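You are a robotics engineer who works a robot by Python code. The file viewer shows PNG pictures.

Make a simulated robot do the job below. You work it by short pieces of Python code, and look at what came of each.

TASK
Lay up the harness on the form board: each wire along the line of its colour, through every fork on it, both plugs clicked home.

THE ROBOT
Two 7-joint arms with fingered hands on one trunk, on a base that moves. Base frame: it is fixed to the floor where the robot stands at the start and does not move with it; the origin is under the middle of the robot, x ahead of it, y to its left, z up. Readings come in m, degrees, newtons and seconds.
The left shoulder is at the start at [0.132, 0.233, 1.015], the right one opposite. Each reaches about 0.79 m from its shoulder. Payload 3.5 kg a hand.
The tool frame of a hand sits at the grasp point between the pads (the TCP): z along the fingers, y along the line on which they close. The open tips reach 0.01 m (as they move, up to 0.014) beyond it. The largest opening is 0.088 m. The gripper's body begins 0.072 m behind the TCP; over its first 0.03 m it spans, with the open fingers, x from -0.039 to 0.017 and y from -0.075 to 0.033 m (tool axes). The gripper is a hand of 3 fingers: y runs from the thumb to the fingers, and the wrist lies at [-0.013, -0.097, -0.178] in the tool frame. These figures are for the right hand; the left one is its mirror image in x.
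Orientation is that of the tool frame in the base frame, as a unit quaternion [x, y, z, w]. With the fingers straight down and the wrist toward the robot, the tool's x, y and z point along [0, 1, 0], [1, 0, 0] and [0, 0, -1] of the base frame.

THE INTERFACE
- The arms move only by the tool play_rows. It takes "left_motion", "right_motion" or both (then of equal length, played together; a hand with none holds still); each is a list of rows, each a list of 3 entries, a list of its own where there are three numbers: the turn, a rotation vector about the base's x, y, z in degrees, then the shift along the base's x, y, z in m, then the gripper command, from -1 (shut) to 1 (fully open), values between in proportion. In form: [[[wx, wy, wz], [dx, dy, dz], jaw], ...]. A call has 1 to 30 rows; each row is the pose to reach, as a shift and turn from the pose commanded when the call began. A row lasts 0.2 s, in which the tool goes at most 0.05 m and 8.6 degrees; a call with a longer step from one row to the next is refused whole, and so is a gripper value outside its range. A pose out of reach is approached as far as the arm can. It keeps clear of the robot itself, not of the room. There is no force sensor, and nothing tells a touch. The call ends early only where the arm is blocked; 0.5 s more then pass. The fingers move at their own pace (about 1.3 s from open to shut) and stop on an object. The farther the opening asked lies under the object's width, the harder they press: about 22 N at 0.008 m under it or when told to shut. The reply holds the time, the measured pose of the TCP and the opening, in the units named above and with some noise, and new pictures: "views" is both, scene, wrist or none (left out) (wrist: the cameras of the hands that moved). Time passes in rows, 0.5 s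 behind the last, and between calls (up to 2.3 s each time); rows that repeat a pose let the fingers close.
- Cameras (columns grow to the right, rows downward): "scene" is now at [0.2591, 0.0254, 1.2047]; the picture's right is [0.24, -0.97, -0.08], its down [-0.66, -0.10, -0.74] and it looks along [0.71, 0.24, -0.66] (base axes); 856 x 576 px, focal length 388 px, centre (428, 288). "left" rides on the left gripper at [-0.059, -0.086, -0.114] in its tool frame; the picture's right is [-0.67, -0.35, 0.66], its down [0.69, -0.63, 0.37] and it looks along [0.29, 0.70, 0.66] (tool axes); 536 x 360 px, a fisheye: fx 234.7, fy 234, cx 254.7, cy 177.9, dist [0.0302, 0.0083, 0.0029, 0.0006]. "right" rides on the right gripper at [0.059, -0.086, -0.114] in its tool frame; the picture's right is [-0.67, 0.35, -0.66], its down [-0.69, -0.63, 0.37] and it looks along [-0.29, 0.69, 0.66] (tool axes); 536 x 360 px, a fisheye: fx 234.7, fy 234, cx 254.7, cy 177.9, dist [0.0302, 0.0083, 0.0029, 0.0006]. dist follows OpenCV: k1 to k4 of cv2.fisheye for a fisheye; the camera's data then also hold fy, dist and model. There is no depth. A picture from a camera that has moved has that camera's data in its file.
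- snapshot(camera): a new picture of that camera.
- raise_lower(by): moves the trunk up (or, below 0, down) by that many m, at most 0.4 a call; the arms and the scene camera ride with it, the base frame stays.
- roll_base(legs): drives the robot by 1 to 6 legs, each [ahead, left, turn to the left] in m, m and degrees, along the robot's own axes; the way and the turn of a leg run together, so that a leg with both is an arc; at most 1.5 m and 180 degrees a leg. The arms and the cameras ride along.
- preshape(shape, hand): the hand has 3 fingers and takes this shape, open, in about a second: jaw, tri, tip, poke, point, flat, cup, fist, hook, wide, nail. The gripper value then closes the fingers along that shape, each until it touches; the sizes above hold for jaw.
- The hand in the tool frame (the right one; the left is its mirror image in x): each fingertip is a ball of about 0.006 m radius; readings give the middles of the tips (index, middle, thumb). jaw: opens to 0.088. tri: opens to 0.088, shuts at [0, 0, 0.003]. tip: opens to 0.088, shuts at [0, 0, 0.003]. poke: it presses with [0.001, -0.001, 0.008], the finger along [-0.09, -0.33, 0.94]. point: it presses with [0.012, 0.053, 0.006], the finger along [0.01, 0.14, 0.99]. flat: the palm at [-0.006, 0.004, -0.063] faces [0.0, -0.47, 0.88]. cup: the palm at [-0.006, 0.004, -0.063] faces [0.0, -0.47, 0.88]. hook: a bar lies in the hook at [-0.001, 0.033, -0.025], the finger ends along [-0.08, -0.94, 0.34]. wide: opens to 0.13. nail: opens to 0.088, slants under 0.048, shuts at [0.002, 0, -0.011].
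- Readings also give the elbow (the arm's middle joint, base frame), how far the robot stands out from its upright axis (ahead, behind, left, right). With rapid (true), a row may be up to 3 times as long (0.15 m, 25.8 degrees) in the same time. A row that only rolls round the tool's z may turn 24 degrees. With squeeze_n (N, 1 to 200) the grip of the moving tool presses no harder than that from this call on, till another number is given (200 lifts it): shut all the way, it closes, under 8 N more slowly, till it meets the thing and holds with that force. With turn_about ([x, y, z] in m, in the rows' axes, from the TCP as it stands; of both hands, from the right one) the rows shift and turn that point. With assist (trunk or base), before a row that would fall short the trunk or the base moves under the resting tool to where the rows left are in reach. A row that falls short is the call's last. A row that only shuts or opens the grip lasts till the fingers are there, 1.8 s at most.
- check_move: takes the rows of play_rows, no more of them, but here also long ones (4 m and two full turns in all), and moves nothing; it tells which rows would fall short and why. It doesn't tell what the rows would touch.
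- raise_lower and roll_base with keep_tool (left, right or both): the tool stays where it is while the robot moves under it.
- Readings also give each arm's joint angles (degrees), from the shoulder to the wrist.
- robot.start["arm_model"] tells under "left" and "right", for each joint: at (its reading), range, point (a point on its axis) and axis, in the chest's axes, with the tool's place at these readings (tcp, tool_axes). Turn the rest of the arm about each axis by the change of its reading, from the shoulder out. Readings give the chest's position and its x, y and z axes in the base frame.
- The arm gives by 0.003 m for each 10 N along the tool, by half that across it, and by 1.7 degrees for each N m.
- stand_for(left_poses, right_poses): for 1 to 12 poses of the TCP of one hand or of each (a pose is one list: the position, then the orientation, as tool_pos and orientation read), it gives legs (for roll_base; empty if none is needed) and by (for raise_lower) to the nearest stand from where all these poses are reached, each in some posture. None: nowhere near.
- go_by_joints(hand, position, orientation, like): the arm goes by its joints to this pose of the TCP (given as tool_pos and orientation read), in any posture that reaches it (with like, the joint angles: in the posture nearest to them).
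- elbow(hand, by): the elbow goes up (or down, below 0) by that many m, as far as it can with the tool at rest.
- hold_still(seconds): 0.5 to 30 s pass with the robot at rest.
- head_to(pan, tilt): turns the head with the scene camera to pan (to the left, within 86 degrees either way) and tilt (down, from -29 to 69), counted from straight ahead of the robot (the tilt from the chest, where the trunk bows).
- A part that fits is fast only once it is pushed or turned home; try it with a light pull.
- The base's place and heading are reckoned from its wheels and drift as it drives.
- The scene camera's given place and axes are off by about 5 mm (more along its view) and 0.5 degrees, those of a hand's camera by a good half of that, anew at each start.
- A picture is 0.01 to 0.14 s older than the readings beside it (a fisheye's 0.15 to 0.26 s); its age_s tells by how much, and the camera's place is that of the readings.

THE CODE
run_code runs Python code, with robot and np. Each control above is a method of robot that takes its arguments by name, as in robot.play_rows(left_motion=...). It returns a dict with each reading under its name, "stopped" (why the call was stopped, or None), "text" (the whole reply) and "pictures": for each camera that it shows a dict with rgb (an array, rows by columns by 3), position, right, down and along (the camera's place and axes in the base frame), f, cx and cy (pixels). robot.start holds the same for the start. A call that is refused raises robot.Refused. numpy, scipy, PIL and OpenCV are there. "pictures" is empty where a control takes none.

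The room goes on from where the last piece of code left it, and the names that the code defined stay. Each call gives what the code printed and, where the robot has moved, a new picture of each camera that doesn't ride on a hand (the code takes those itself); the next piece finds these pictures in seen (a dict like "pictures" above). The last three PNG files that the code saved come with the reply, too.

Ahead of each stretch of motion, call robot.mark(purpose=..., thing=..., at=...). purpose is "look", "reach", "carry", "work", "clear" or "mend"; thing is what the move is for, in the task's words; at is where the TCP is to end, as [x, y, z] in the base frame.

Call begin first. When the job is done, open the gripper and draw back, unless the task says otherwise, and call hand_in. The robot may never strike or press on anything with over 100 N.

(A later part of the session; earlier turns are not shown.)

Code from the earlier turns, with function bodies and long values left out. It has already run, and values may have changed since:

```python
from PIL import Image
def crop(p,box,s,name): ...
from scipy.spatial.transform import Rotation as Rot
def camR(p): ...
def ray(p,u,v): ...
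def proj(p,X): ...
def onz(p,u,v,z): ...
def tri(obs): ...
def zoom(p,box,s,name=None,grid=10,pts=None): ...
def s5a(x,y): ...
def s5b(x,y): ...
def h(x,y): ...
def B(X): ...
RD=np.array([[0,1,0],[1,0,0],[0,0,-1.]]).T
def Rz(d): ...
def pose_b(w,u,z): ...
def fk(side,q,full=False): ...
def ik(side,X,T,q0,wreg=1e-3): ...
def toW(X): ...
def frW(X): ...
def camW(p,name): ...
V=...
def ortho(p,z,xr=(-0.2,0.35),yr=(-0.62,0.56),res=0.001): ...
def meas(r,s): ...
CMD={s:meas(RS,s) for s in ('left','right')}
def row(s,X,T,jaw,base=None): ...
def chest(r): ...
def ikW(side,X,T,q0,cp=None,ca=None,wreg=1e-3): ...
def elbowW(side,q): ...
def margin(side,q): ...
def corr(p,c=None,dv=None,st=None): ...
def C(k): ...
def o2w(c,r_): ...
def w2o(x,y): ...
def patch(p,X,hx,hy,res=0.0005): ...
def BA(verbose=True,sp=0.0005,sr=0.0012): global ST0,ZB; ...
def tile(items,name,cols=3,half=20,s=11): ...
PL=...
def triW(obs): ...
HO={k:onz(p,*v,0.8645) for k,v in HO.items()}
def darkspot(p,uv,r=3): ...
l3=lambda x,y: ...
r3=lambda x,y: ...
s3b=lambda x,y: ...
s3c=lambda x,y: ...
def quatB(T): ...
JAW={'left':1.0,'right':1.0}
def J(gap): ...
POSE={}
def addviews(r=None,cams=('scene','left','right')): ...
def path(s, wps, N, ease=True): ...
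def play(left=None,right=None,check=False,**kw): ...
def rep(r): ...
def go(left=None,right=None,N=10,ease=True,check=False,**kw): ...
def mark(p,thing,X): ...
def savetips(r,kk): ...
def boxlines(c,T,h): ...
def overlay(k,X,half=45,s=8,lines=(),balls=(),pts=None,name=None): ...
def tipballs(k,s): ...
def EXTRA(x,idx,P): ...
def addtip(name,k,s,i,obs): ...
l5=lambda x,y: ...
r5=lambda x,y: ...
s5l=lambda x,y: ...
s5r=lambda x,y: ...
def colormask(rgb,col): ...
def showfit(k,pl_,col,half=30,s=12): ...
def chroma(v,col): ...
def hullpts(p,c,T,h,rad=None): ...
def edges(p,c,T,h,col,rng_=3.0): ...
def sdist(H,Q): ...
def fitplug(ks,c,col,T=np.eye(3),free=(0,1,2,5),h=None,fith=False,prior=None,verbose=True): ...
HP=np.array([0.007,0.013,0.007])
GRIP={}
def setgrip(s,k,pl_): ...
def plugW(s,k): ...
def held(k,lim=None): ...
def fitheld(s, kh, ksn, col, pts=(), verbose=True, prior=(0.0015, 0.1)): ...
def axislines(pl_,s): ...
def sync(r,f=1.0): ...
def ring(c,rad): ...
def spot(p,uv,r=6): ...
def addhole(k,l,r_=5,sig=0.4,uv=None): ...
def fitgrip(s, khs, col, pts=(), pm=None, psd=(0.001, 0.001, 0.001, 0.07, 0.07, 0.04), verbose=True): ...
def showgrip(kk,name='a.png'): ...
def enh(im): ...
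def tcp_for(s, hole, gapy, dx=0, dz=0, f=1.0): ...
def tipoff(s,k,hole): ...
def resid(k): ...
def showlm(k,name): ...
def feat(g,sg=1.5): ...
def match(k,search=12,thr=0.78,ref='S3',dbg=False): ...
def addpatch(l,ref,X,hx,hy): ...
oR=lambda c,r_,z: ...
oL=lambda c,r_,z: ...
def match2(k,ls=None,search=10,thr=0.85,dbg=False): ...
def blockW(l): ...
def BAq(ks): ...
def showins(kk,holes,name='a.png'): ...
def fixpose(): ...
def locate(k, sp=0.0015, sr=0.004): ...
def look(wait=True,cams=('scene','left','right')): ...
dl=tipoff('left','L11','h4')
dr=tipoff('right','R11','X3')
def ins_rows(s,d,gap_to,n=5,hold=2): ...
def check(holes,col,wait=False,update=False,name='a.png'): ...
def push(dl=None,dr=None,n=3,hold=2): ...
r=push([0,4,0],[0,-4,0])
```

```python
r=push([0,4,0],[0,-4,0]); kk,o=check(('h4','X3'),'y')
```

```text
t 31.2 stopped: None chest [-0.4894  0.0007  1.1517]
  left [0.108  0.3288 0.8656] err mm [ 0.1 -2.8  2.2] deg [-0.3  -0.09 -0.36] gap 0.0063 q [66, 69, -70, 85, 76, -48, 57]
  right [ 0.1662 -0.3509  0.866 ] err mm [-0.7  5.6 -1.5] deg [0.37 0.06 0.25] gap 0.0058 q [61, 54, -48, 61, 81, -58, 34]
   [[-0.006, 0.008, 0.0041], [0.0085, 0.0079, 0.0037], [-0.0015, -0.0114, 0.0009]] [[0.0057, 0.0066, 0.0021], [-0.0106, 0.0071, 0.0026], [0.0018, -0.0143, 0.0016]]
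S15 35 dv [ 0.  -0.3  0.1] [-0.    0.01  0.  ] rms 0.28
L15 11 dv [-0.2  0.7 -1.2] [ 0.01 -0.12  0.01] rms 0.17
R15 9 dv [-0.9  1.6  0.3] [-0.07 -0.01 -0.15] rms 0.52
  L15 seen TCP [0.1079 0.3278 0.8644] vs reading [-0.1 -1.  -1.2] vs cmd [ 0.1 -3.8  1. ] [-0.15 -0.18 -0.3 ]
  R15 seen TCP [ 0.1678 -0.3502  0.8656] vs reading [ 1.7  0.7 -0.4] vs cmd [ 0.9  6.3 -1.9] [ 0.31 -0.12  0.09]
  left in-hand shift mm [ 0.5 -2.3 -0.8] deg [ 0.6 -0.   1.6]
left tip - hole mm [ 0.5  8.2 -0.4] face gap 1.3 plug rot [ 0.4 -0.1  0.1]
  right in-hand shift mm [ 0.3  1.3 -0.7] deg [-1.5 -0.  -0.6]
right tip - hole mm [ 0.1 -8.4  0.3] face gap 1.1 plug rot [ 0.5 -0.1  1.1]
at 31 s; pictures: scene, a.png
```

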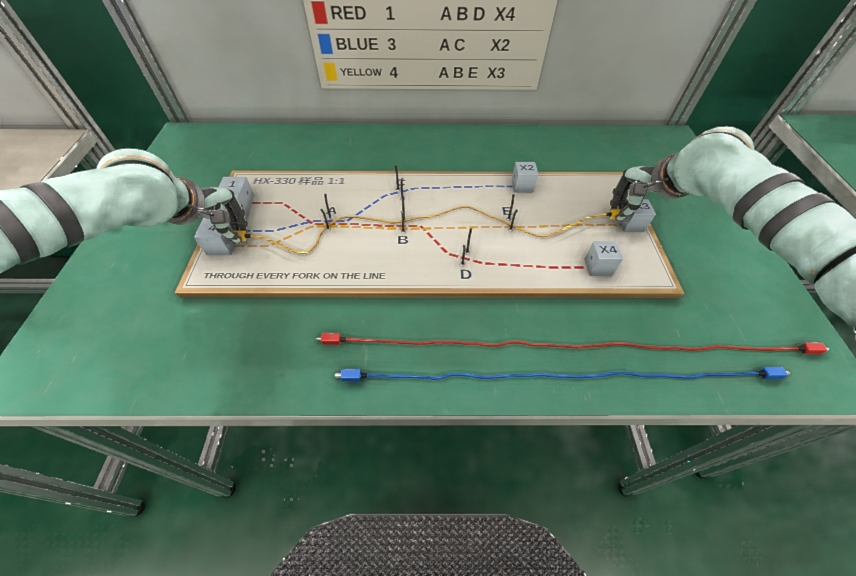

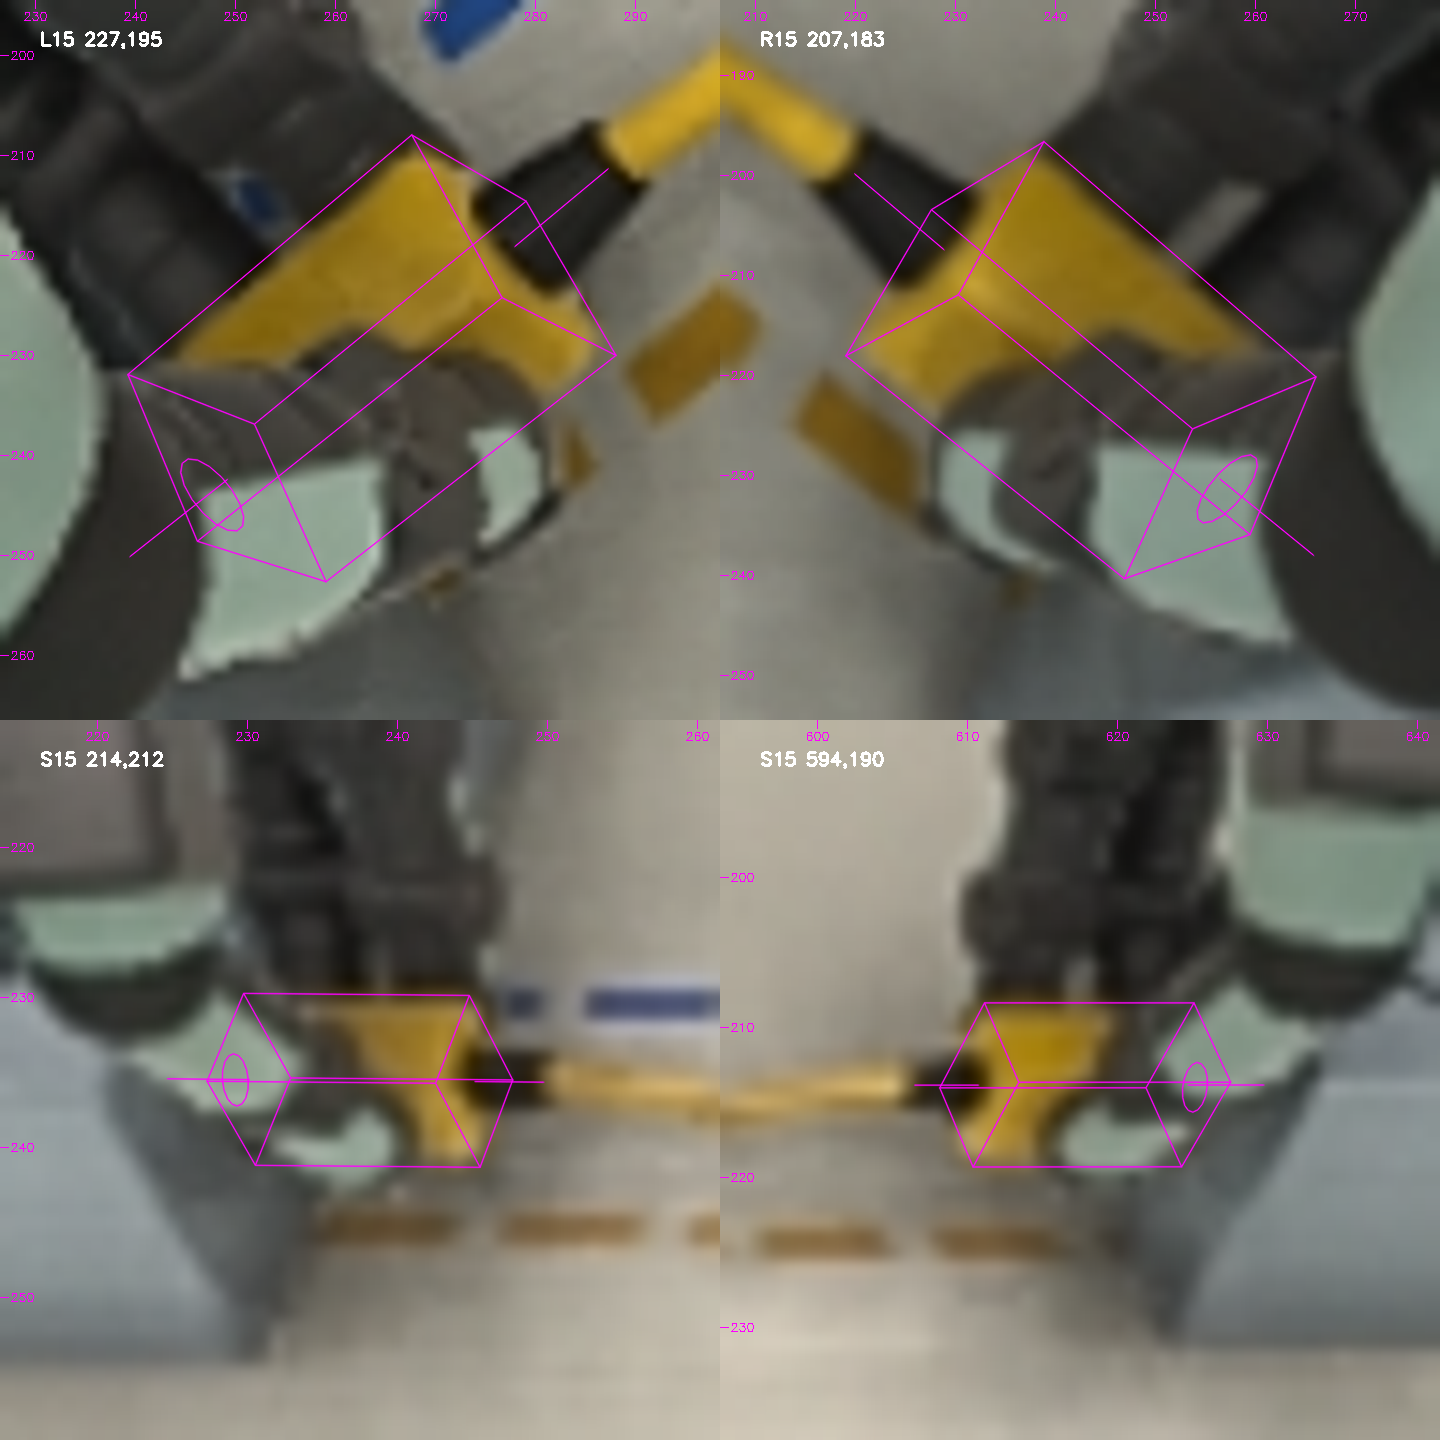

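```python
mark('work','light pull on the yellow plugs',CMD['left'][0]+[0,-0.0075,0])
r=push([0,-7.4,0],[0,8.2,0]); kk,o=check(('h4','X3'),'y')
```

```text
t 32.2 stopped: None chest [-0.4895  0.0004  1.1517]
  left [0.1083 0.3267 0.8646] err mm [0.4 2.5 1.2] deg [ 0.43 -0.11  0.05] gap 0.006 q [66, 69, -70, 86, 76, -49, 58]
  right [ 0.1664 -0.349   0.8648] err mm [-0.4 -0.7 -2.7] deg [ 0.03 -0.04 -0.01] gap 0.0056 q [61, 54, -48, 62, 80, -58, 36]
   [[-0.0054, 0.0073, 0.0041], [0.0103, 0.0078, 0.0033], [0.0001, -0.0122, 0.002]] [[0.0057, 0.0066, 0.0021], [-0.0106, 0.0071, 0.0026], [0.0004, -0.0126, 0.002]]
S16 35 dv [ 0.1 -0.3  0.1] [-0.01  0.01  0.  ] rms 0.28
L16 12 dv [-0.3  0.4 -1.4] [ 0.04 -0.05  0.04] rms 0.21
R16 9 dv [-1.6  1.  -0.9] [-0.07 -0.03  0.02] rms 0.58
  L16 seen TCP [0.108  0.3257 0.8643] vs reading [-0.2 -1.  -0.3] vs cmd [0.2 1.5 0.9] [ 0.25 -0.11  0.08]
  R16 seen TCP [ 0.1672 -0.3491  0.8656] vs reading [ 0.8 -0.1  0.8] vs cmd [ 0.4 -0.8 -1.9] [-0.16  0.02 -0.1 ]
  left in-hand shift mm [ 0.3 -0.4 -0.6] deg [2.9 0.  2.3]
left tip - hole mm [0.1 8.1 0.6] face gap 1.4 plug rot [3.1 0.1 1.2]
  right in-hand shift mm [ 0.6  0.3 -0.5] deg [-2.8 -0.  -0.5]
right tip - hole mm [-0.2 -8.4  1.1] face gap 1.1 plug rot [-1.2  0.   1. ]
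at 32 s; pictures: scene, a.png
```

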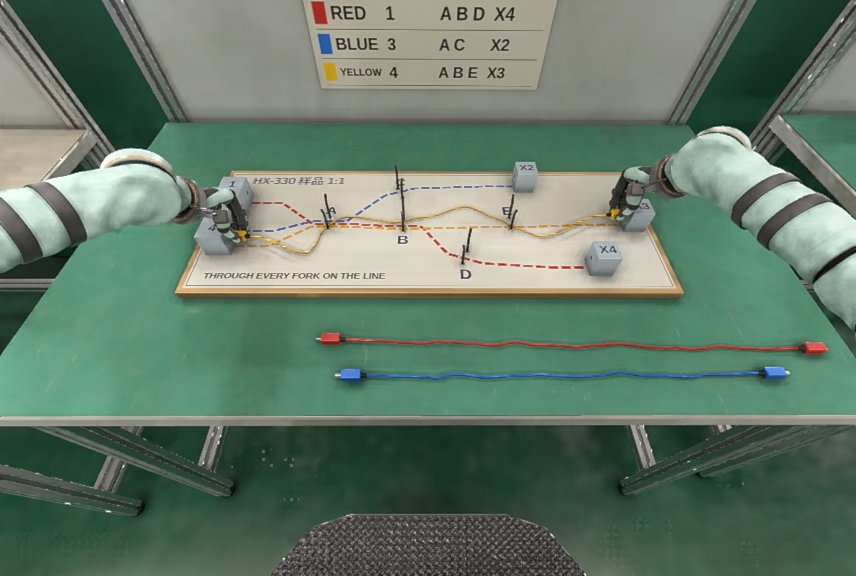

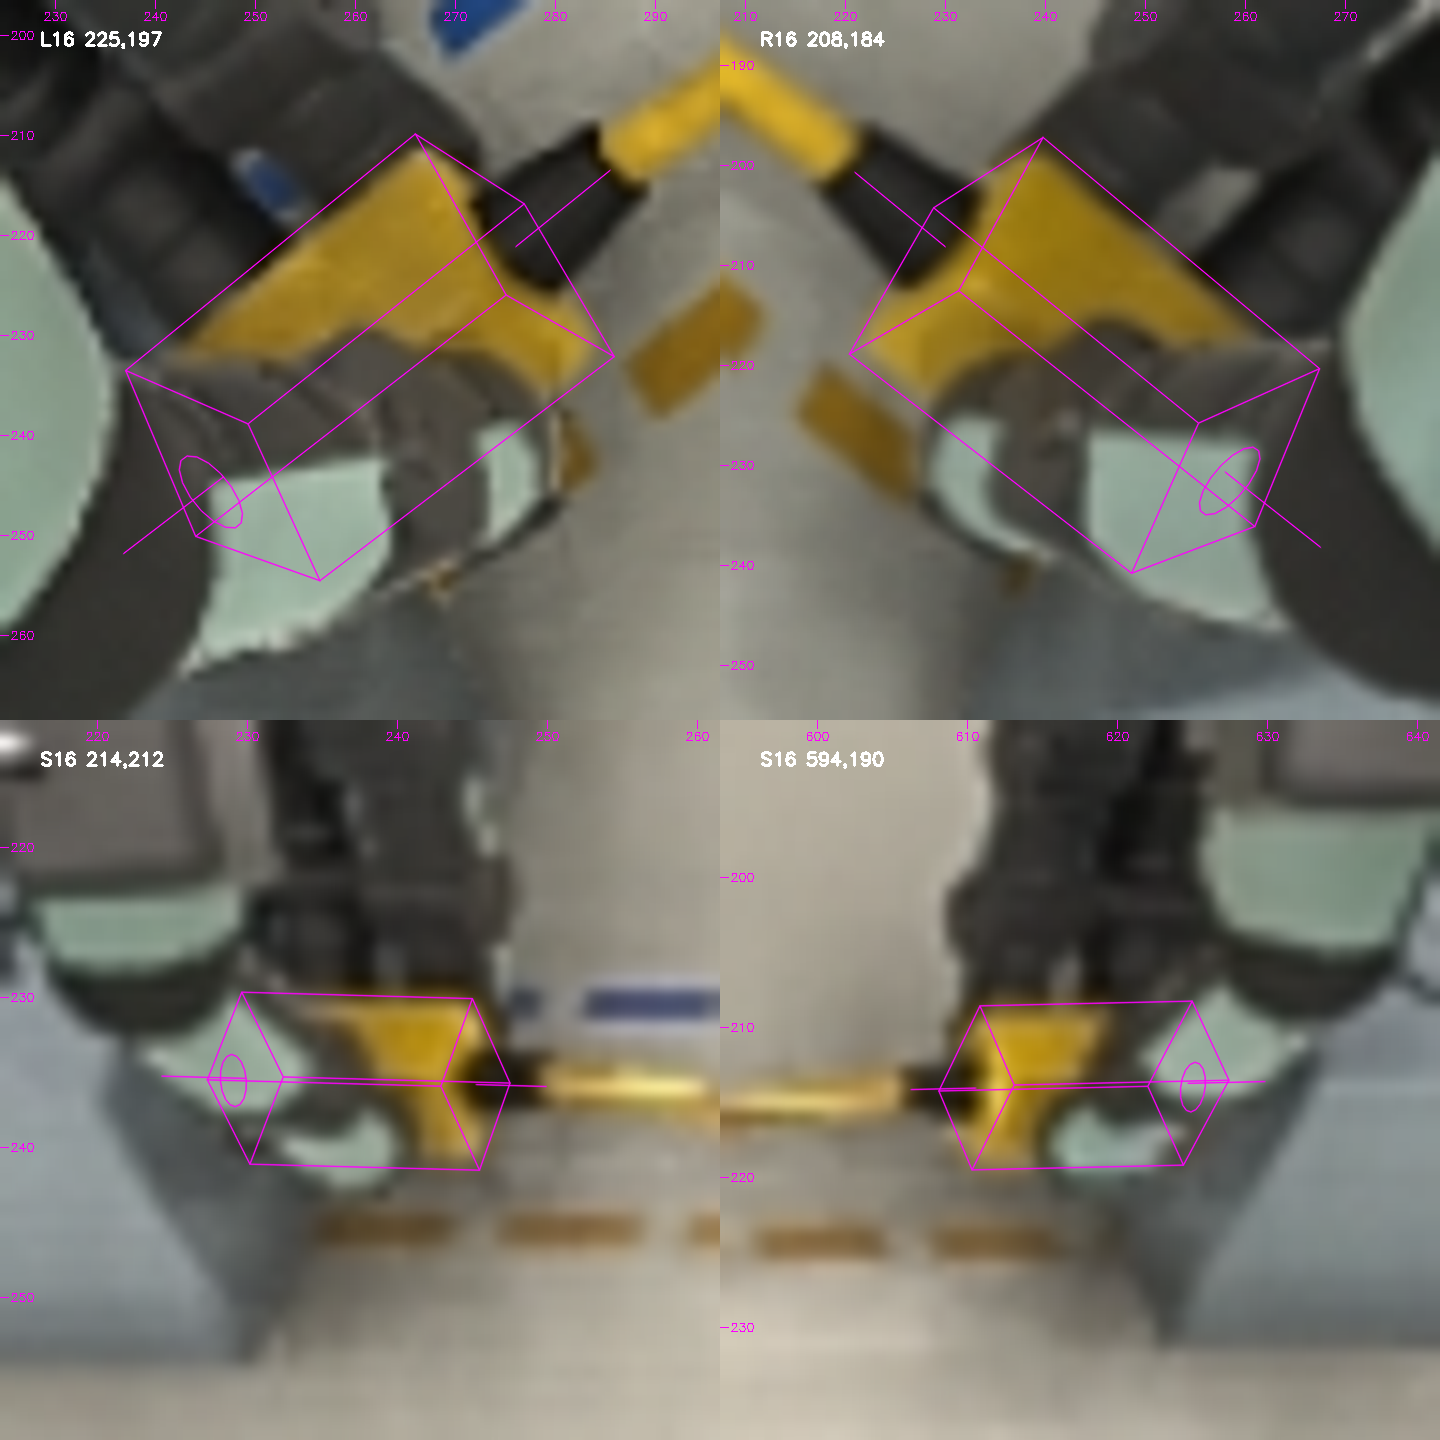

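```python
r=push([0,-2.8,0],[0,2.2,0],n=2); kk,o=check(('h4','X3'),'y')
```

```text
t 33.2 stopped: None chest [-0.4917  0.0002  1.1522]
  left [0.106  0.3243 0.8659] err mm [-1.8  2.9  2.5] deg [ 0.43 -0.11  0.21] gap 0.0061 q [66, 69, -70, 86, 75, -50, 59]
  right [ 0.1654 -0.3495  0.8652] err mm [-1.4 -3.4 -2.3] deg [-0.13 -0.02 -0.01] gap 0.0056 q [61, 54, -48, 62, 80, -58, 36]
   [[-0.0054, 0.0073, 0.0041], [0.0103, 0.0078, 0.0033], [0.0005, -0.0133, 0.0019]] [[0.0057, 0.0066, 0.0021], [-0.01, 0.0075, 0.0034], [0.0004, -0.0137, 0.0021]]
S17 35 dv [ 0.  -0.2  0.2] [-0.01  0.02 -0.  ] rms 0.29
L17 12 dv [-0.8  0.6 -0.4] [-0.04 -0.08  0.06] rms 0.19
R17 8 dv [-0.1  0.8  0.2] [-0.09 -0.11  0.06] rms 0.47
  L17 seen TCP [0.1077 0.3247 0.8643] vs reading [ 1.7  0.4 -1.6] vs cmd [-0.2  3.3  0.8] [ 0.36 -0.14  0.13]
  R17 seen TCP [ 0.1671 -0.3483  0.8653] vs reading [1.7 1.2 0.1] vs cmd [ 0.3 -2.2 -2.2] [-0.22 -0.01 -0.23]
  left in-hand shift mm [-0.   0.4 -0.3] deg [2.5 0.  0.8]
left tip - hole mm [-0.   7.9  0.7] face gap 1.6 plug rot [ 2.8 -0.1 -0.3]
  right in-hand shift mm [ 0.4  0.1 -0.2] deg [-3.1  0.   0.2]
right tip - hole mm [-0.3 -7.8  1.2] face gap 1.7 plug rot [-1.6 -0.   1.5]
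at 33 s; pictures: scene, a.png
```

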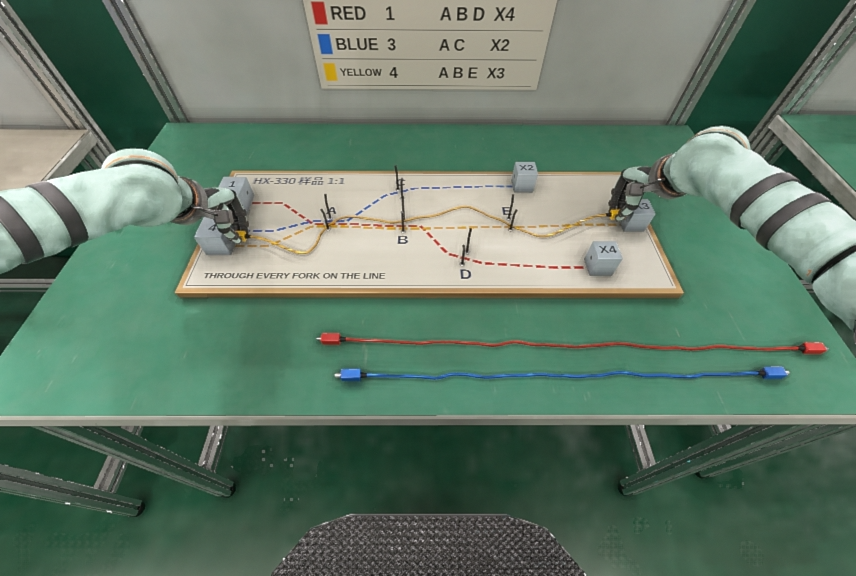

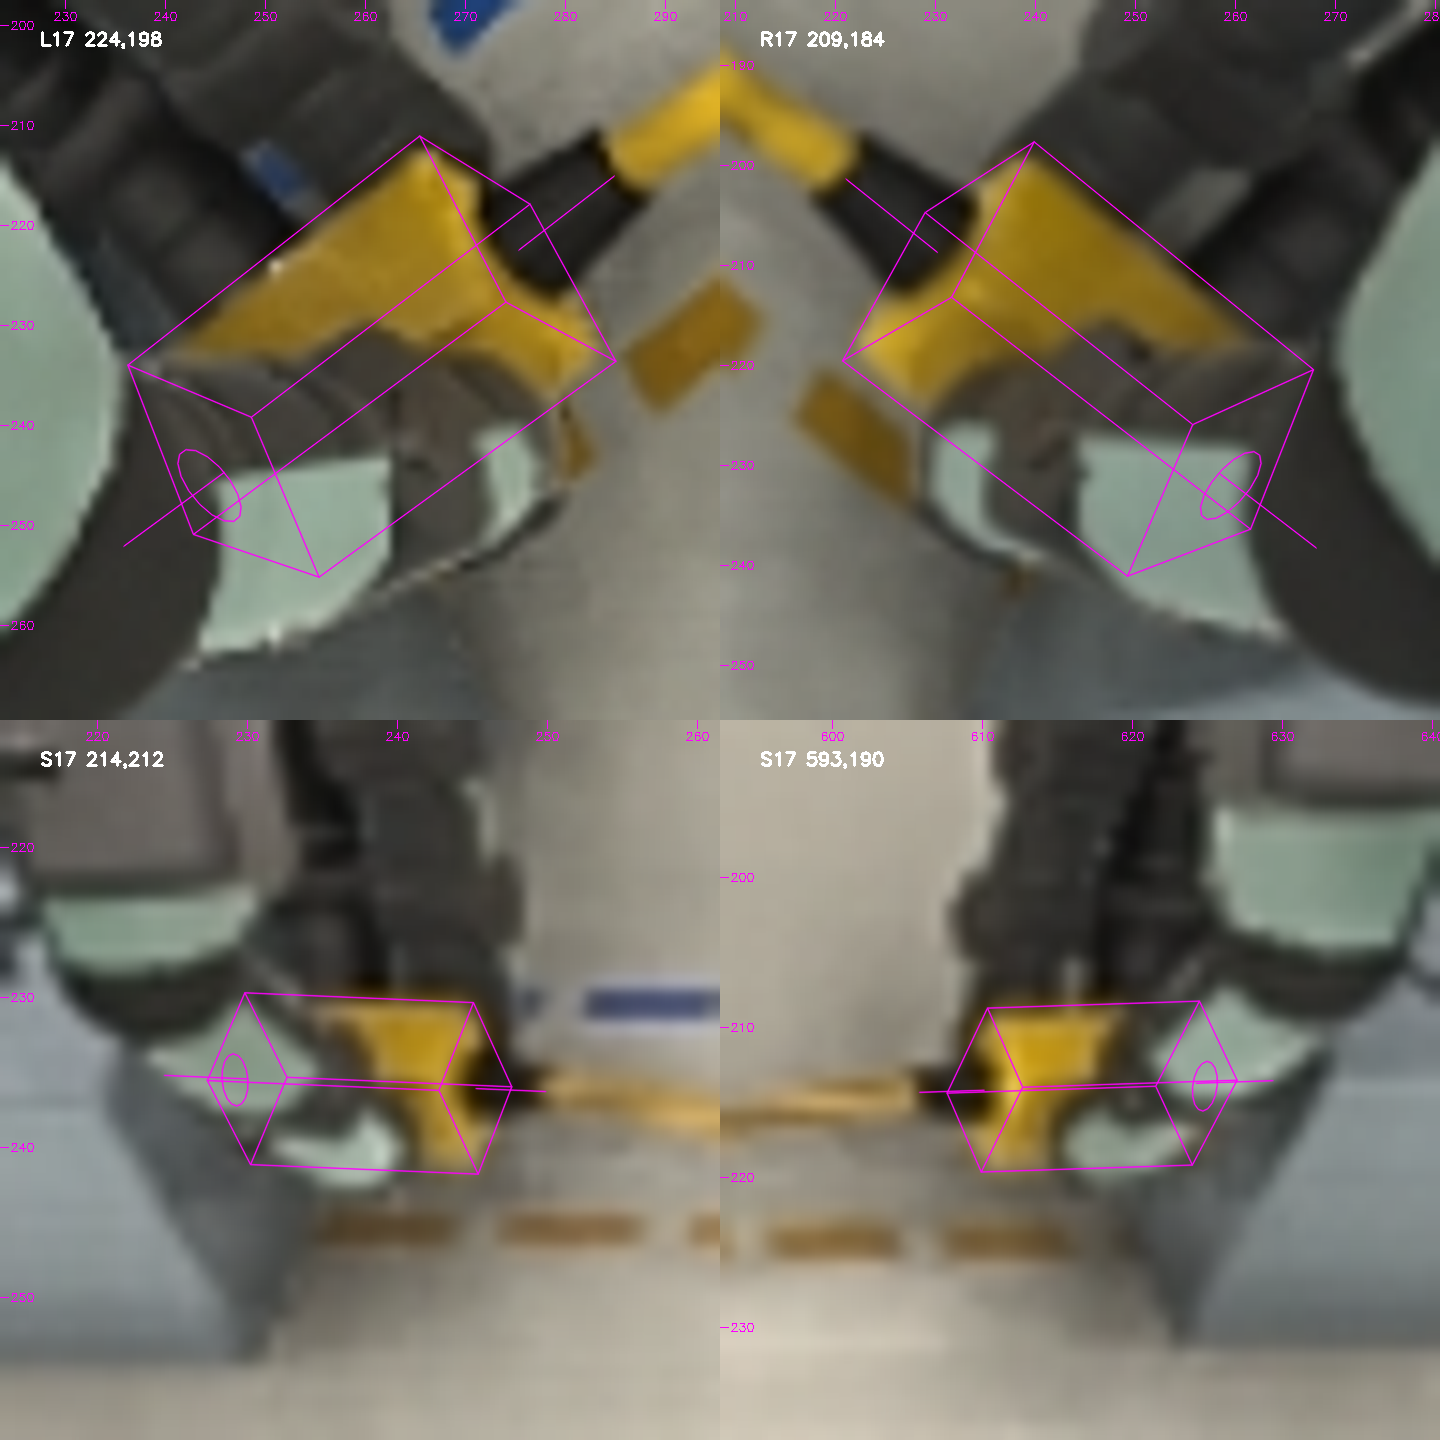

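```python
for k in ('S3','S11','S17'):
    rL=fitplug([k],[-0.0787,0.148,0.827],'r',free=(0,1,5)); rR=fitplug([k],[-0.092,-0.591,0.827],'r',free=(0,1,5))
    bL=fitplug([k],[-0.137,0.110,0.827],'b',free=(0,1,5)); bR=fitplug([k],[-0.133,-0.508,0.827],'b',free=(0,1,5))
PL['rL']=rL[0]; PL['rR']=rR[0]; PL['bL']=bL[0]; PL['bR']=bR[0]
# my bookkeeping of the commanded pose, from the mean of what was seen
OFF={'left':np.array([-0.0003,0.0008,0.0008]),'right':np.array([0.0008,0.0005,-0.0019])}
XL0,TL0=CMD['left']; XR0,TR0=CMD['right']
hovL=PL['rL']+[0.003,-0.0035,0.05]-OFF['left']; hovR=PL['rR']+[0.003,0.0035,0.05]-OFF['right']
save=dict(CMD); sj=dict(JAW)
CMD['left']=(XL0+[0,0.0025,0],TL0); CMD['right']=(XR0+[0,-0.002,0],TR0); JAW['left']=JAW['right']=J(0.028)
pl=path('left',[(XL0+[0,-0.002,0.05],None,J(0.028),0.18),([0.04,0.26,0.95],RD,J(0.036),0.5),(hovL,RD,J(0.036),1)],13)
pr=path('right',[(XR0+[0,0.002,0.05],None,J(0.028),0.18),([0.07,-0.44,0.95],RD,J(0.036),0.5),(hovR,RD,J(0.036),1)],13)
pl=[(XL0+[0,0.005,0],TL0,-1),(CMD['left'][0],TL0,-1),(CMD['left'][0],TL0,J(0.028))]+pl+[pl[-1]]*2
pr=[(XR0+[0,-0.005,0],TR0,-1),(CMD['right'][0],TR0,-1),(CMD['right'][0],TR0,J(0.028))]+pr+[pr[-1]]*2
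CMD.update(save); JAW.update(sj)
print(max(np.linalg.norm(a[0]-b[0]) for a,b in zip(pr,pr[1:]))); play(pl,pr,check=True)
```

```text
['S3'] [74] c [-0.0778  0.1485  0.827 ] rot [ 0.   0.  -0.3] h [0.007 0.013 0.007] rms 0.31
['S3'] [81] c [-0.0909 -0.5887  0.827 ] rot [ 0.   0.  -1.6] h [0.007 0.013 0.007] rms 0.31
['S3'] [75] c [-0.1347  0.1114  0.827 ] rot [ 0.   0.  -4.9] h [0.007 0.013 0.007] rms 1.02
['S3'] [82] c [-0.1303 -0.5075  0.827 ] rot [0.  0.  6.9] h [0.007 0.013 0.007] rms 0.91
['S11'] [78] c [-0.0773  0.1486  0.827 ] rot [ 0.   0.  -0.4] h [0.007 0.013 0.007] rms 0.34
['S11'] [81] c [-0.091  -0.5892  0.827 ] rot [ 0.   0.  -0.2] h [0.007 0.013 0.007] rms 0.3
['S11'] [73] c [-0.1347  0.1115  0.827 ] rot [ 0.  0. -6.] h [0.007 0.013 0.007] rms 1.01
['S11'] [84] c [-0.1304 -0.5074  0.827 ] rot [0.  0.  8.7] h [0.007 0.013 0.007] rms 0.97
['S17'] [76] c [-0.0776  0.1488  0.827 ] rot [0.  0.  2.1] h [0.007 0.013 0.007] rms 0.3
['S17'] [81] c [-0.091  -0.5892  0.827 ] rot [0.  0.  0.9] h [0.007 0.013 0.007] rms 0.28
['S17'] [77] c [-0.1359  0.1109  0.827 ] rot [0.  0.  2.2] h [0.007 0.013 0.007] rms 1.07
['S17'] [83] c [-0.1303 -0.508   0.827 ] rot [0.  0.  8.3] h [0.007 0.013 0.007] rms 0.96
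0.05628981444406262
['every row is in reach']
at 33 s; pictures: scene
```

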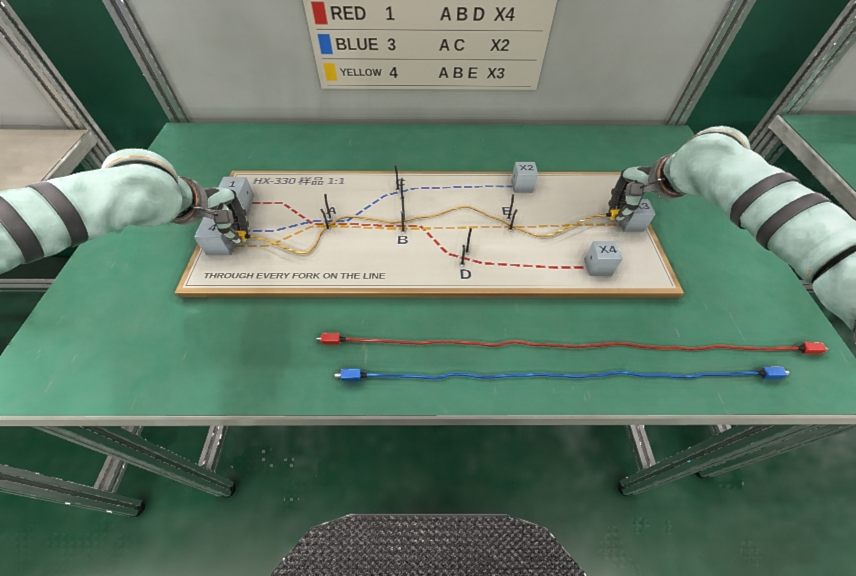

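```python
def release(sides,gap=0.028,up=0.055,back=0.005):
    P={}
    for s in ('left','right'):
        if s not in sides: P[s]=None; continue
        sg=1 if s=='left' else -1; X0,T0=CMD[s]; Xn=X0+[0,sg*0.0025,0]
        P[s]=[(X0+[0,sg*0.005,0],T0,-1),(Xn,T0,-1),(Xn,T0,J(gap))]+[(Xn+[0,-sg*back*t,up*t],T0,J(gap)) for t in (0.12,0.4,0.75,1.0)]
    return play(P['left'],P['right'])
mark('clear','yellow plugs',CMD['left'][0]+[0,0,0.055]); r=release(('left','right'))
kk=look(False)
def seated(l): sg=1 if l[0]=='h' else -1; return HO[l]-[0,sg*0.013,0],np.eye(3),HP
ims=[overlay(kk[1],seated('h4')[0],36,10),overlay(kk[2],seated('X3')[0],36,10),overlay(kk[1],seated('h4')[0],36,10,boxlines(*seated('h4'))),overlay(kk[2],seated('X3')[0],36,10,boxlines(*seated('X3')))]
Image.fromarray(np.vstack([np.hstack(ims[:2]),np.hstack(ims[2:])])).save('a.png')
```

```text
t 36.2 stopped: None chest [-0.4908  0.0006  1.1542]
  left [0.1099 0.3199 0.9197] err mm [2.  1.  1.3] deg [ 0.11 -0.07 -0.11] gap 0.0277 q [72, 72, -70, 89, 82, -55, 59]
  right [ 0.1665 -0.344   0.9188] err mm [-0.4 -0.4 -3.7] deg [-0.04  0.05 -0.16] gap 0.0276 q [64, 57, -47, 67, 83, -66, 40]
S18 37 dv [-0.2 -0.2 -0. ] [-0.01 -0.01  0.02] rms 0.24
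L18 13 dv [-0.1 -0.5  0.1] [-0.01 -0.12  0.05] rms 0.22
R18 13 dv [-0.7  0.3 -0.8] [-0.11 -0.2  -0.06] rms 0.34
  L18 seen TCP [0.1091 0.32   0.9189] vs reading [-0.8  0.1 -0.8] vs cmd [1.2 1.1 0.5] [ 0.24 -0.14 -0.01]
  R18 seen TCP [ 0.1668 -0.3436  0.9194] vs reading [0.4 0.3 0.6] vs cmd [-0.  -0.1 -3. ] [-0.09 -0.09 -0.14]
at 36 s; pictures: scene, a.png
```

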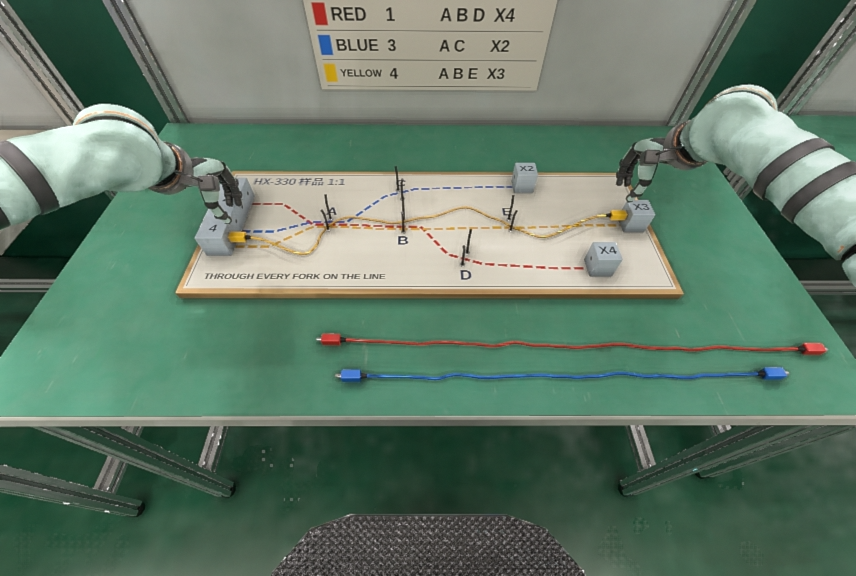

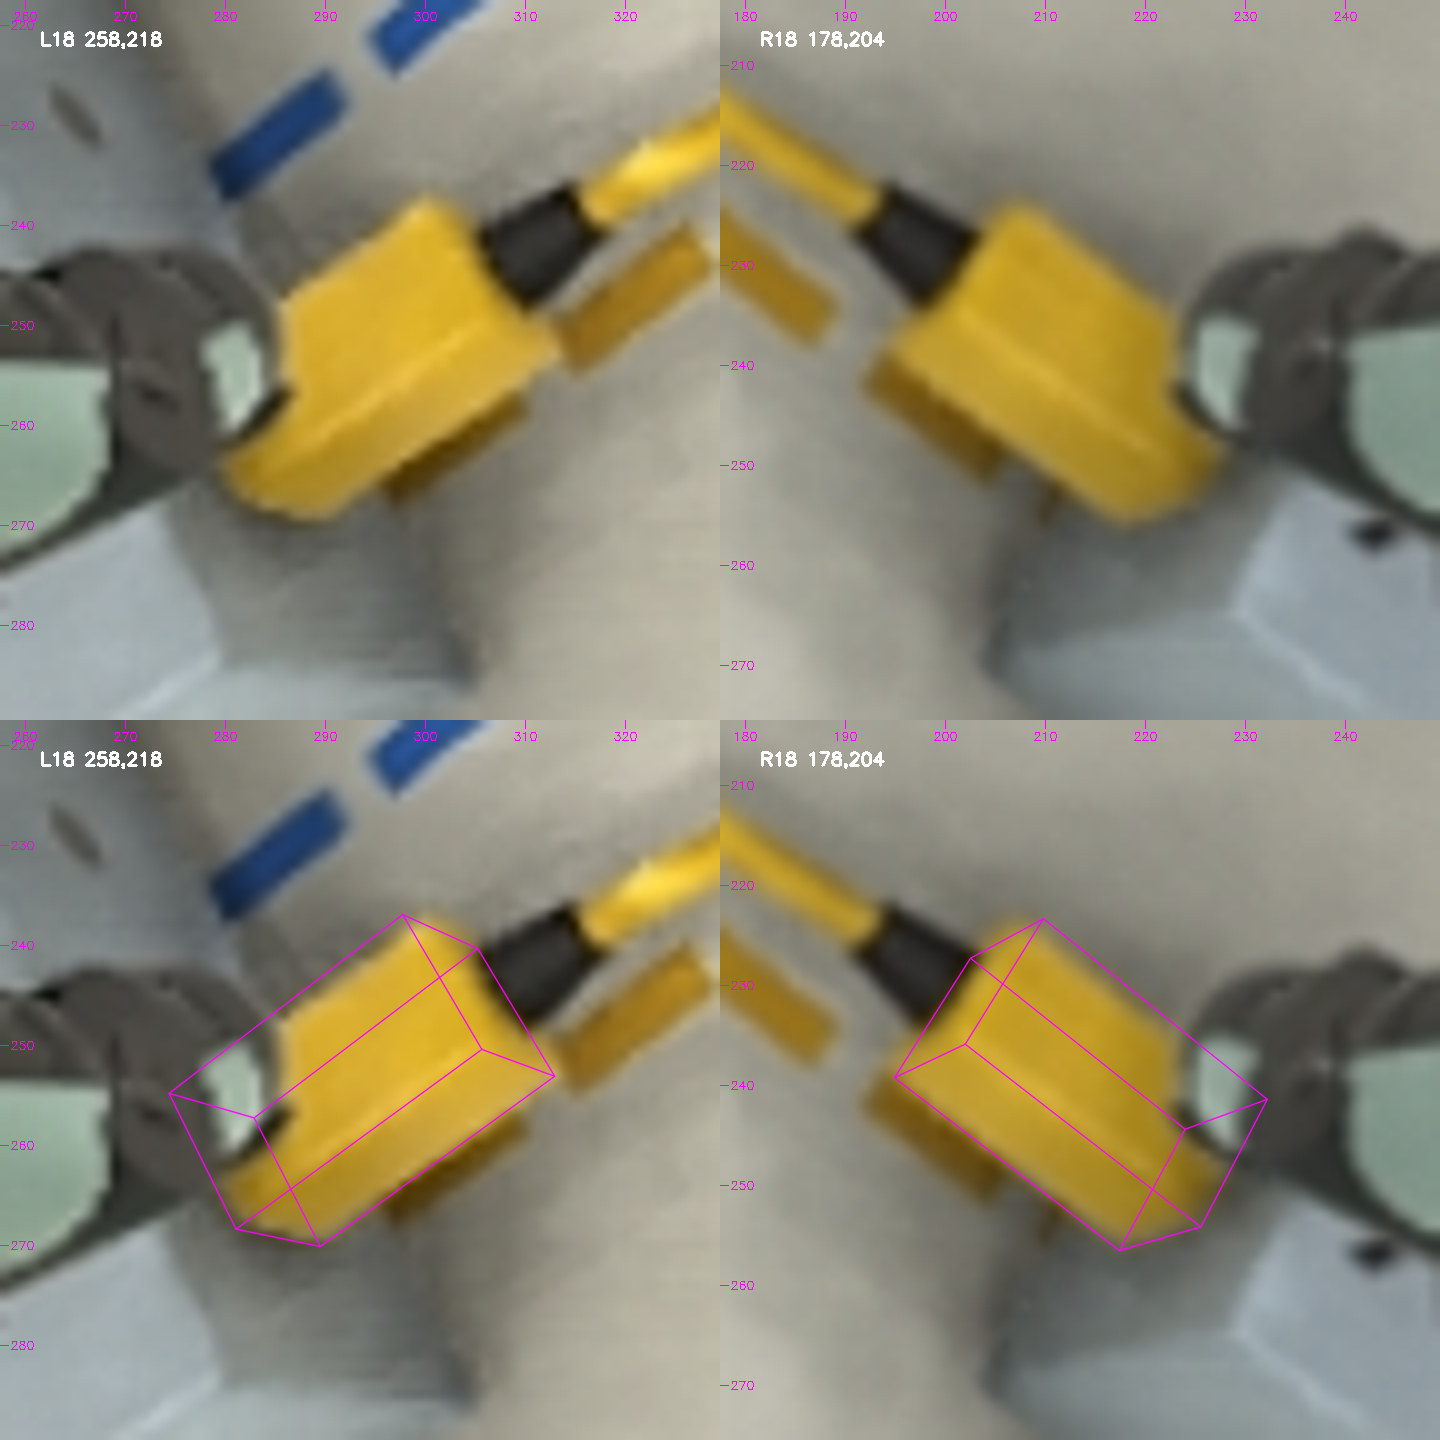

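```python
V[kk[1]]['pin']=1; V[kk[2]]['pin']=-1
for k,l in ((kk[1],'h4'),(kk[2],'X3')):
    f_=fitplug([k],seated(l)[0],'y',free=(1,3,4,5),fith=True,prior=[.004]*3+[.05,.3,.05]+[.0001,.002,.0001]); print(l,HO[l],'front face gap mm',round((abs(HO[l][1]-f_[0][1])-f_[2][1])*1000,1))
Lw=[([0.03,0.25,0.945],RD,J(0.036),0.42),(hovL,RD,J(0.036),1)]; Rw=[([0.07,-0.44,0.945],RD,J(0.036),0.42),(hovR,RD,J(0.036),1)]
pl=path('left',Lw,13); pr=path('right',Rw,13); pl+=pl[-1:]*2; pr+=pr[-1:]*2
if play(pl,pr,check=True):
    mark('reach','red wire, both plugs',PL['rL']+[0.003,-0.0035,0.004]); r=play(pl,pr); kk=look(False)
    V[kk[1]]['pin']=1; V[kk[2]]['pin']=-1
    rL=fitplug([kk[1]],PL['rL'],'r',free=(0,1,5)); rR=fitplug([kk[2]],PL['rR'],'r',free=(0,1,5))
    Image.fromarray(np.hstack([showfit(kk[1],rL,'r'),showfit(kk[2],rR,'r')])).save('a.png')
```

```text
['L18'] [72] c [0.1055 0.3315 0.8606] rot [ 3.3 11.6 -1.3] h [0.007  0.0133 0.0063] rms 0.46
h4 [0.1055 0.3448 0.8606] front face gap mm -0.0
['R18'] [82] c [ 0.1657 -0.3514  0.8605] rot [-0.9 13.5 -0.9] h [0.0069 0.0135 0.0064] rms 0.41
X3 [ 0.1657 -0.3649  0.8605] front face gap mm 0.0
['every row is in reach']
t 40.1 stopped: None chest [-0.4918 -0.0004  1.1502]
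  left [-0.0759  0.1452  0.8762] err mm [-1.6  0.7  0. ] deg [-0.    0.   -0.04] gap 0.0354 q [72, 61, -80, 133, 64, -96, 124]
  right [-0.0874 -0.5864  0.8771] err mm [ 1.4 -0.2 -1.8] deg [ 0.16 -0.03 -0.11] gap 0.035 q [10, 107, -39, 91, 134, -21, -20]
S19 35 dv [ 0.2 -0.3  0.3] [-0.01  0.02  0.01] rms 0.25
L19 8 dv [-0.8 -0.6  0.6] [-0.   -0.12  0.1 ] rms 0.27
R19 no landmarks
  L19 seen TCP [-0.0756  0.1433  0.8765] vs reading [ 0.3 -1.8  0.3] vs cmd [-1.4 -1.1  0.3] [ 0.04  0.01 -0.07]
  R19 seen TCP [-0.0869 -0.587   0.8762] vs reading [ 0.5 -0.6 -0.9] vs cmd [ 1.9 -0.8 -2.7] [ 0.29 -0.01 -0.24]
['L19'] [116] c [-0.0783  0.147   0.827 ] rot [ 0.   0.  -0.4] h [0.007 0.013 0.007] rms 0.49
['R19'] [117] c [-0.0909 -0.5881  0.827 ] rot [ 0.   0.  -1.8] h [0.007 0.013 0.007] rms 0.31
at 40 s; pictures: scene, a.png
```

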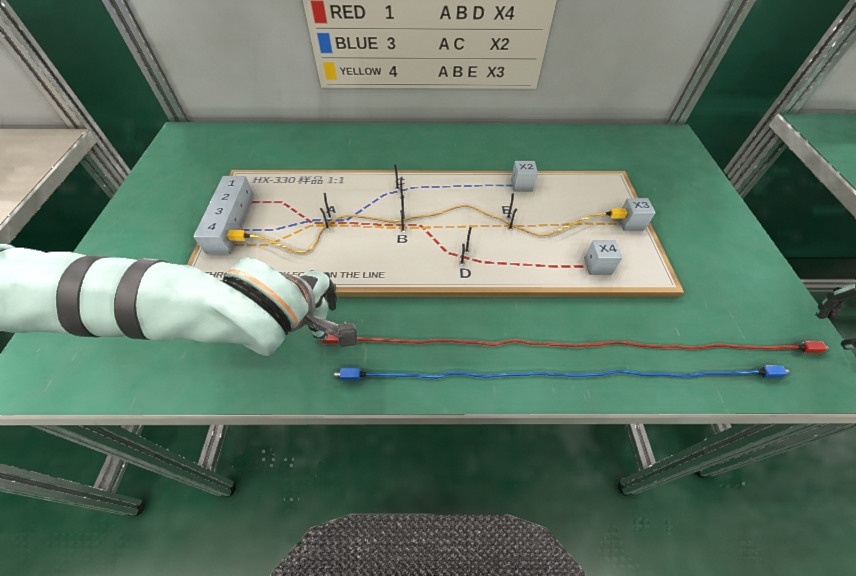

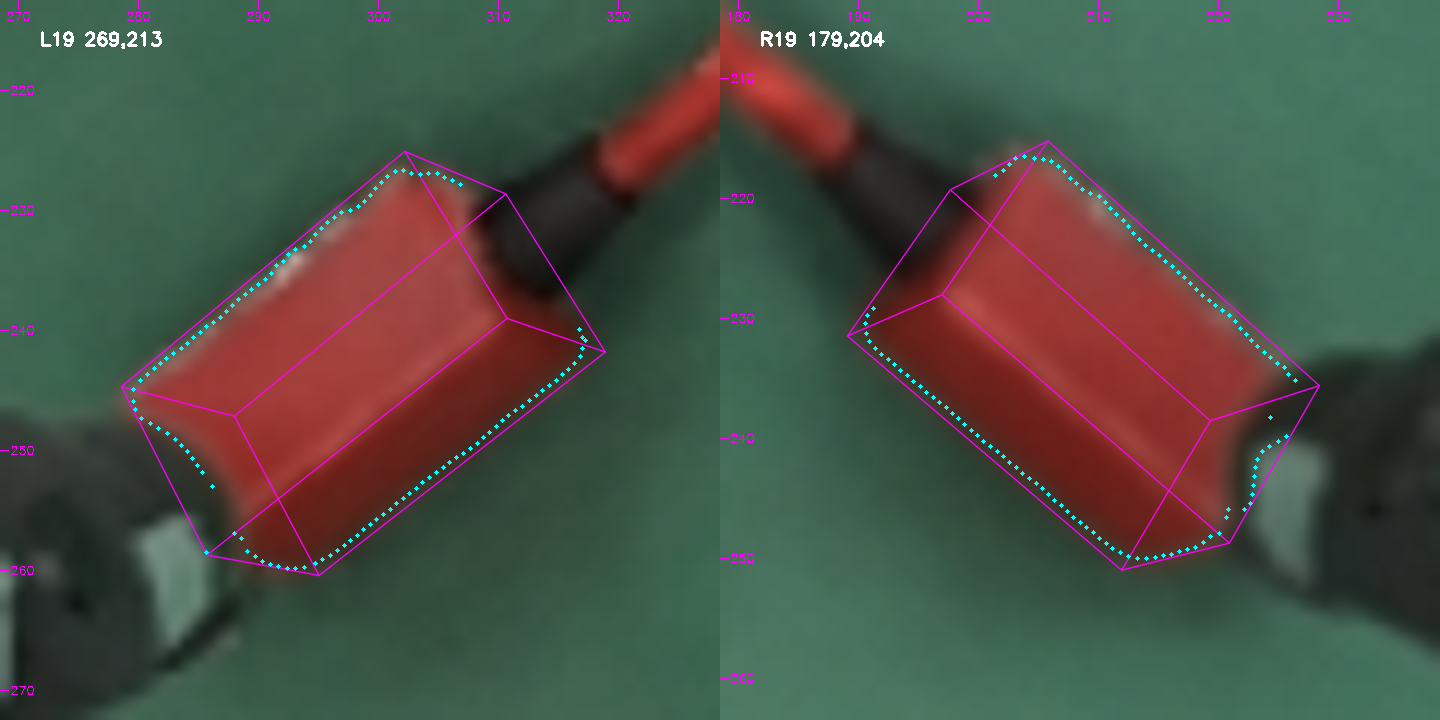

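```python
HP=np.array([0.007,0.0133,0.007])
def grasp(kk,plL,plR,zadj=(0,0)):
    P={}
    for s,k,pl_,dz in (('left',kk[1],plL,zadj[0]),('right',kk[2],plR,zadj[1])):
        sg=1 if s=='left' else -1; g=CMD[s][0]+(pl_[0]+[0.002,-sg*0.0035,0.0042+dz]-POSE[k][0])
        P[s]=path(s,[(g+[0,0,0.015],RD,J(0.032)),(g,RD,J(0.030))],5)+[(g,RD,J(0.030)),(g,RD,-1),(g,RD,-1),(g,RD,-1)]
    r=play(P['left'],P['right']); print(r['left_fingertips'],r['right_fingertips']); return r
r=grasp(kk,rL,rR,(0,-0.0005)); kk=look(False)
held(kk[1],233); held(kk[2],220)
rL=fitplug([kk[1]],rL[0]+[-0.001,0,0],'r',free=(0,1,5)); rR=fitplug([kk[2]],rR[0]+[-0.001,0,0],'r',free=(0,1,5))
setgrip('left',kk[1],rL); setgrip('right',kk[2],rR)
Image.fromarray(np.hstack([showfit(kk[1],rL,'r'),showfit(kk[2],rR,'r')])).save('a.png')
```

```text
t 43.9 stopped: None chest [-0.4919 -0.0005  1.1502]
  left [-0.0759  0.1453  0.832 ] err mm [-0.9  0.7  1.1] deg [ 0.    0.   -0.04] gap 0.01 q [66, 58, -82, 128, 54, -93, 123]
  right [-0.091  -0.5842  0.8327] err mm [-0.2 -0.4 -0.7] deg [ 0.23 -0.12 -0.11] gap 0.0059 q [11, 100, -42, 89, 125, -18, -17]
[[-0.0067, 0.0095, 0.0032], [0.0084, 0.0111, 0.0035], [-0.0011, -0.0097, 0.0017]] [[0.0077, 0.0037, 0.0018], [-0.008, 0.0072, 0.0037], [-0.0003, -0.0086, 0.0009]]
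S20 40 dv [ 0.1 -0.3  0.4] [-0.01  0.03  0.  ] rms 0.24
L20 6 dv [ 0.  -0.9  0.5] [0.   0.01 0.08] rms 0.16
R20 no landmarks
  L20 seen TCP [-0.0764  0.1441  0.8314] vs reading [-0.5 -1.2 -0.6] vs cmd [-1.4 -0.5  0.5] [ 0.02  0.   -0.07]
  R20 seen TCP [-0.0907 -0.5838  0.8329] vs reading [0.3 0.4 0.2] vs cmd [ 0.1  0.  -0.4] [ 0.18 -0.07 -0.16]
['L20'] [88] c [-0.0758  0.1458  0.827 ] rot [ 0.   0.  -1.6] h [0.007  0.0133 0.007 ] rms 0.24
['R20'] [24] c [-0.0914 -0.5873  0.827 ] rot [ 0.  0. 59.] h [0.007  0.0133 0.007 ] rms 0.63
left [0.0017 0.0006 0.0044]
right [-0.0035 -0.0007  0.0059]
at 44 s; pictures: scene, a.png
```

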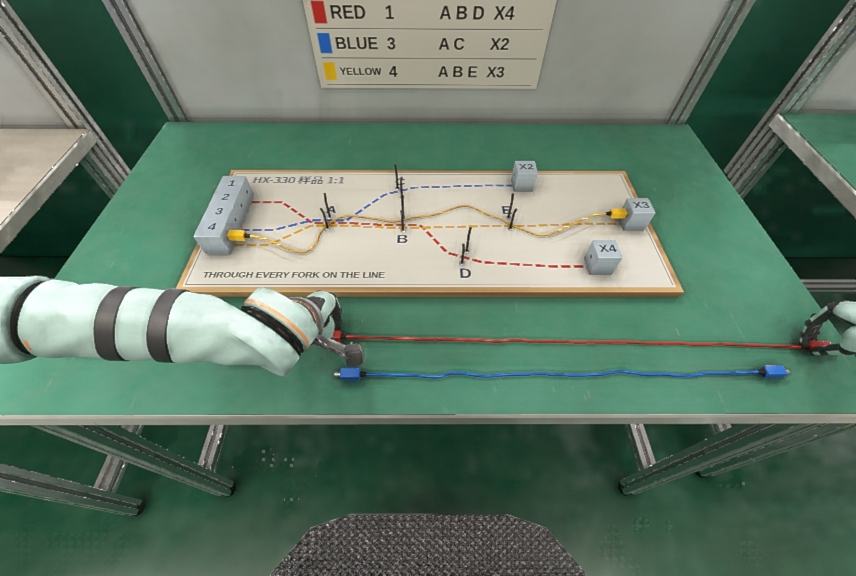

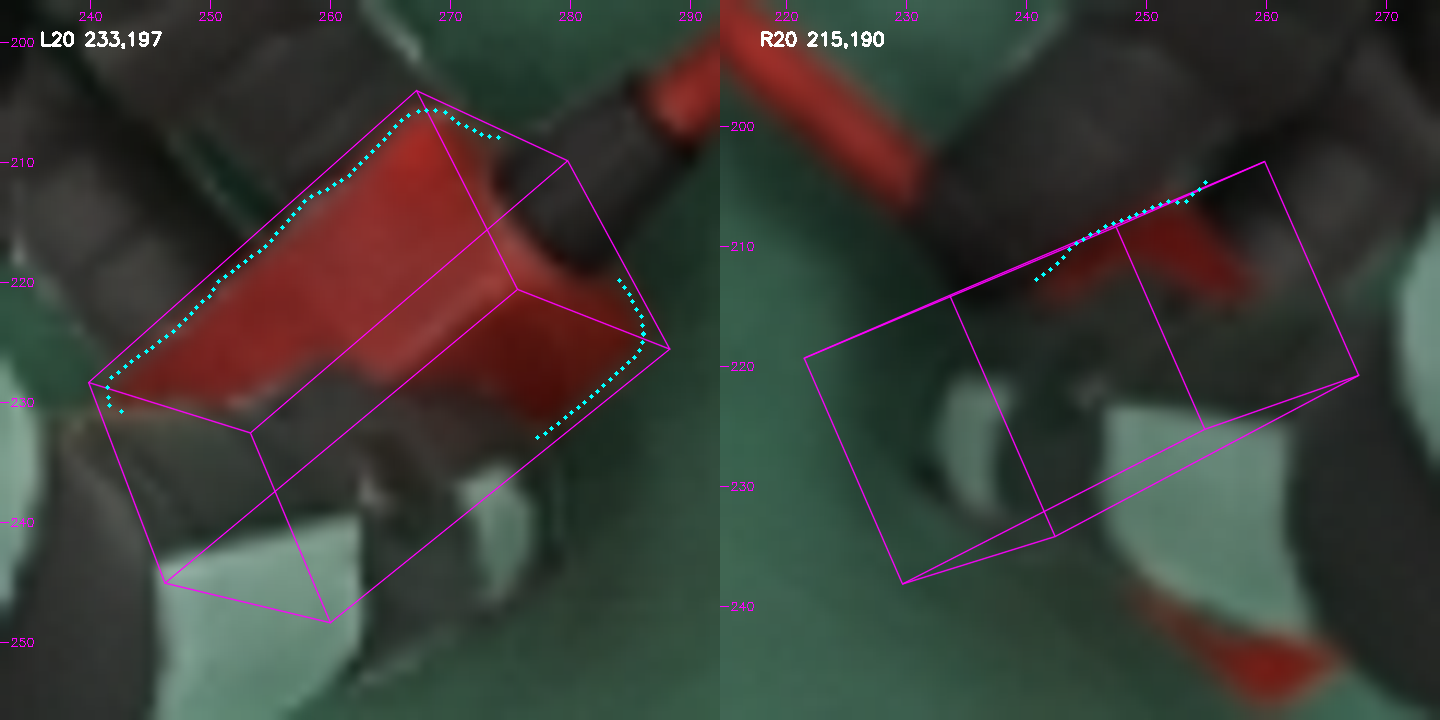

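```python
a=enh(overlay(kk[2],rR[0],60,6,balls=tipballs(kk[2],'right'),lines=boxlines(np.array([-0.0909,-0.5881,0.827]),np.eye(3),HP))); b=enh(overlay(kk[0],rR[0],30,12,lines=boxlines(np.array([-0.0909,-0.5881,0.827]),np.eye(3),HP)))
c=enh(overlay(kk[2],rR[0],60,6)); d=enh(overlay(kk[0],rR[0],30,12))
Image.fromarray(np.vstack([np.hstack([a,b]),np.hstack([c,d])])).save('a.png'); crop(V[kk[2]],(0,0,536,360),2.5,'b.png')
```

```text
at 44 s; pictures: a.png, b.png
```

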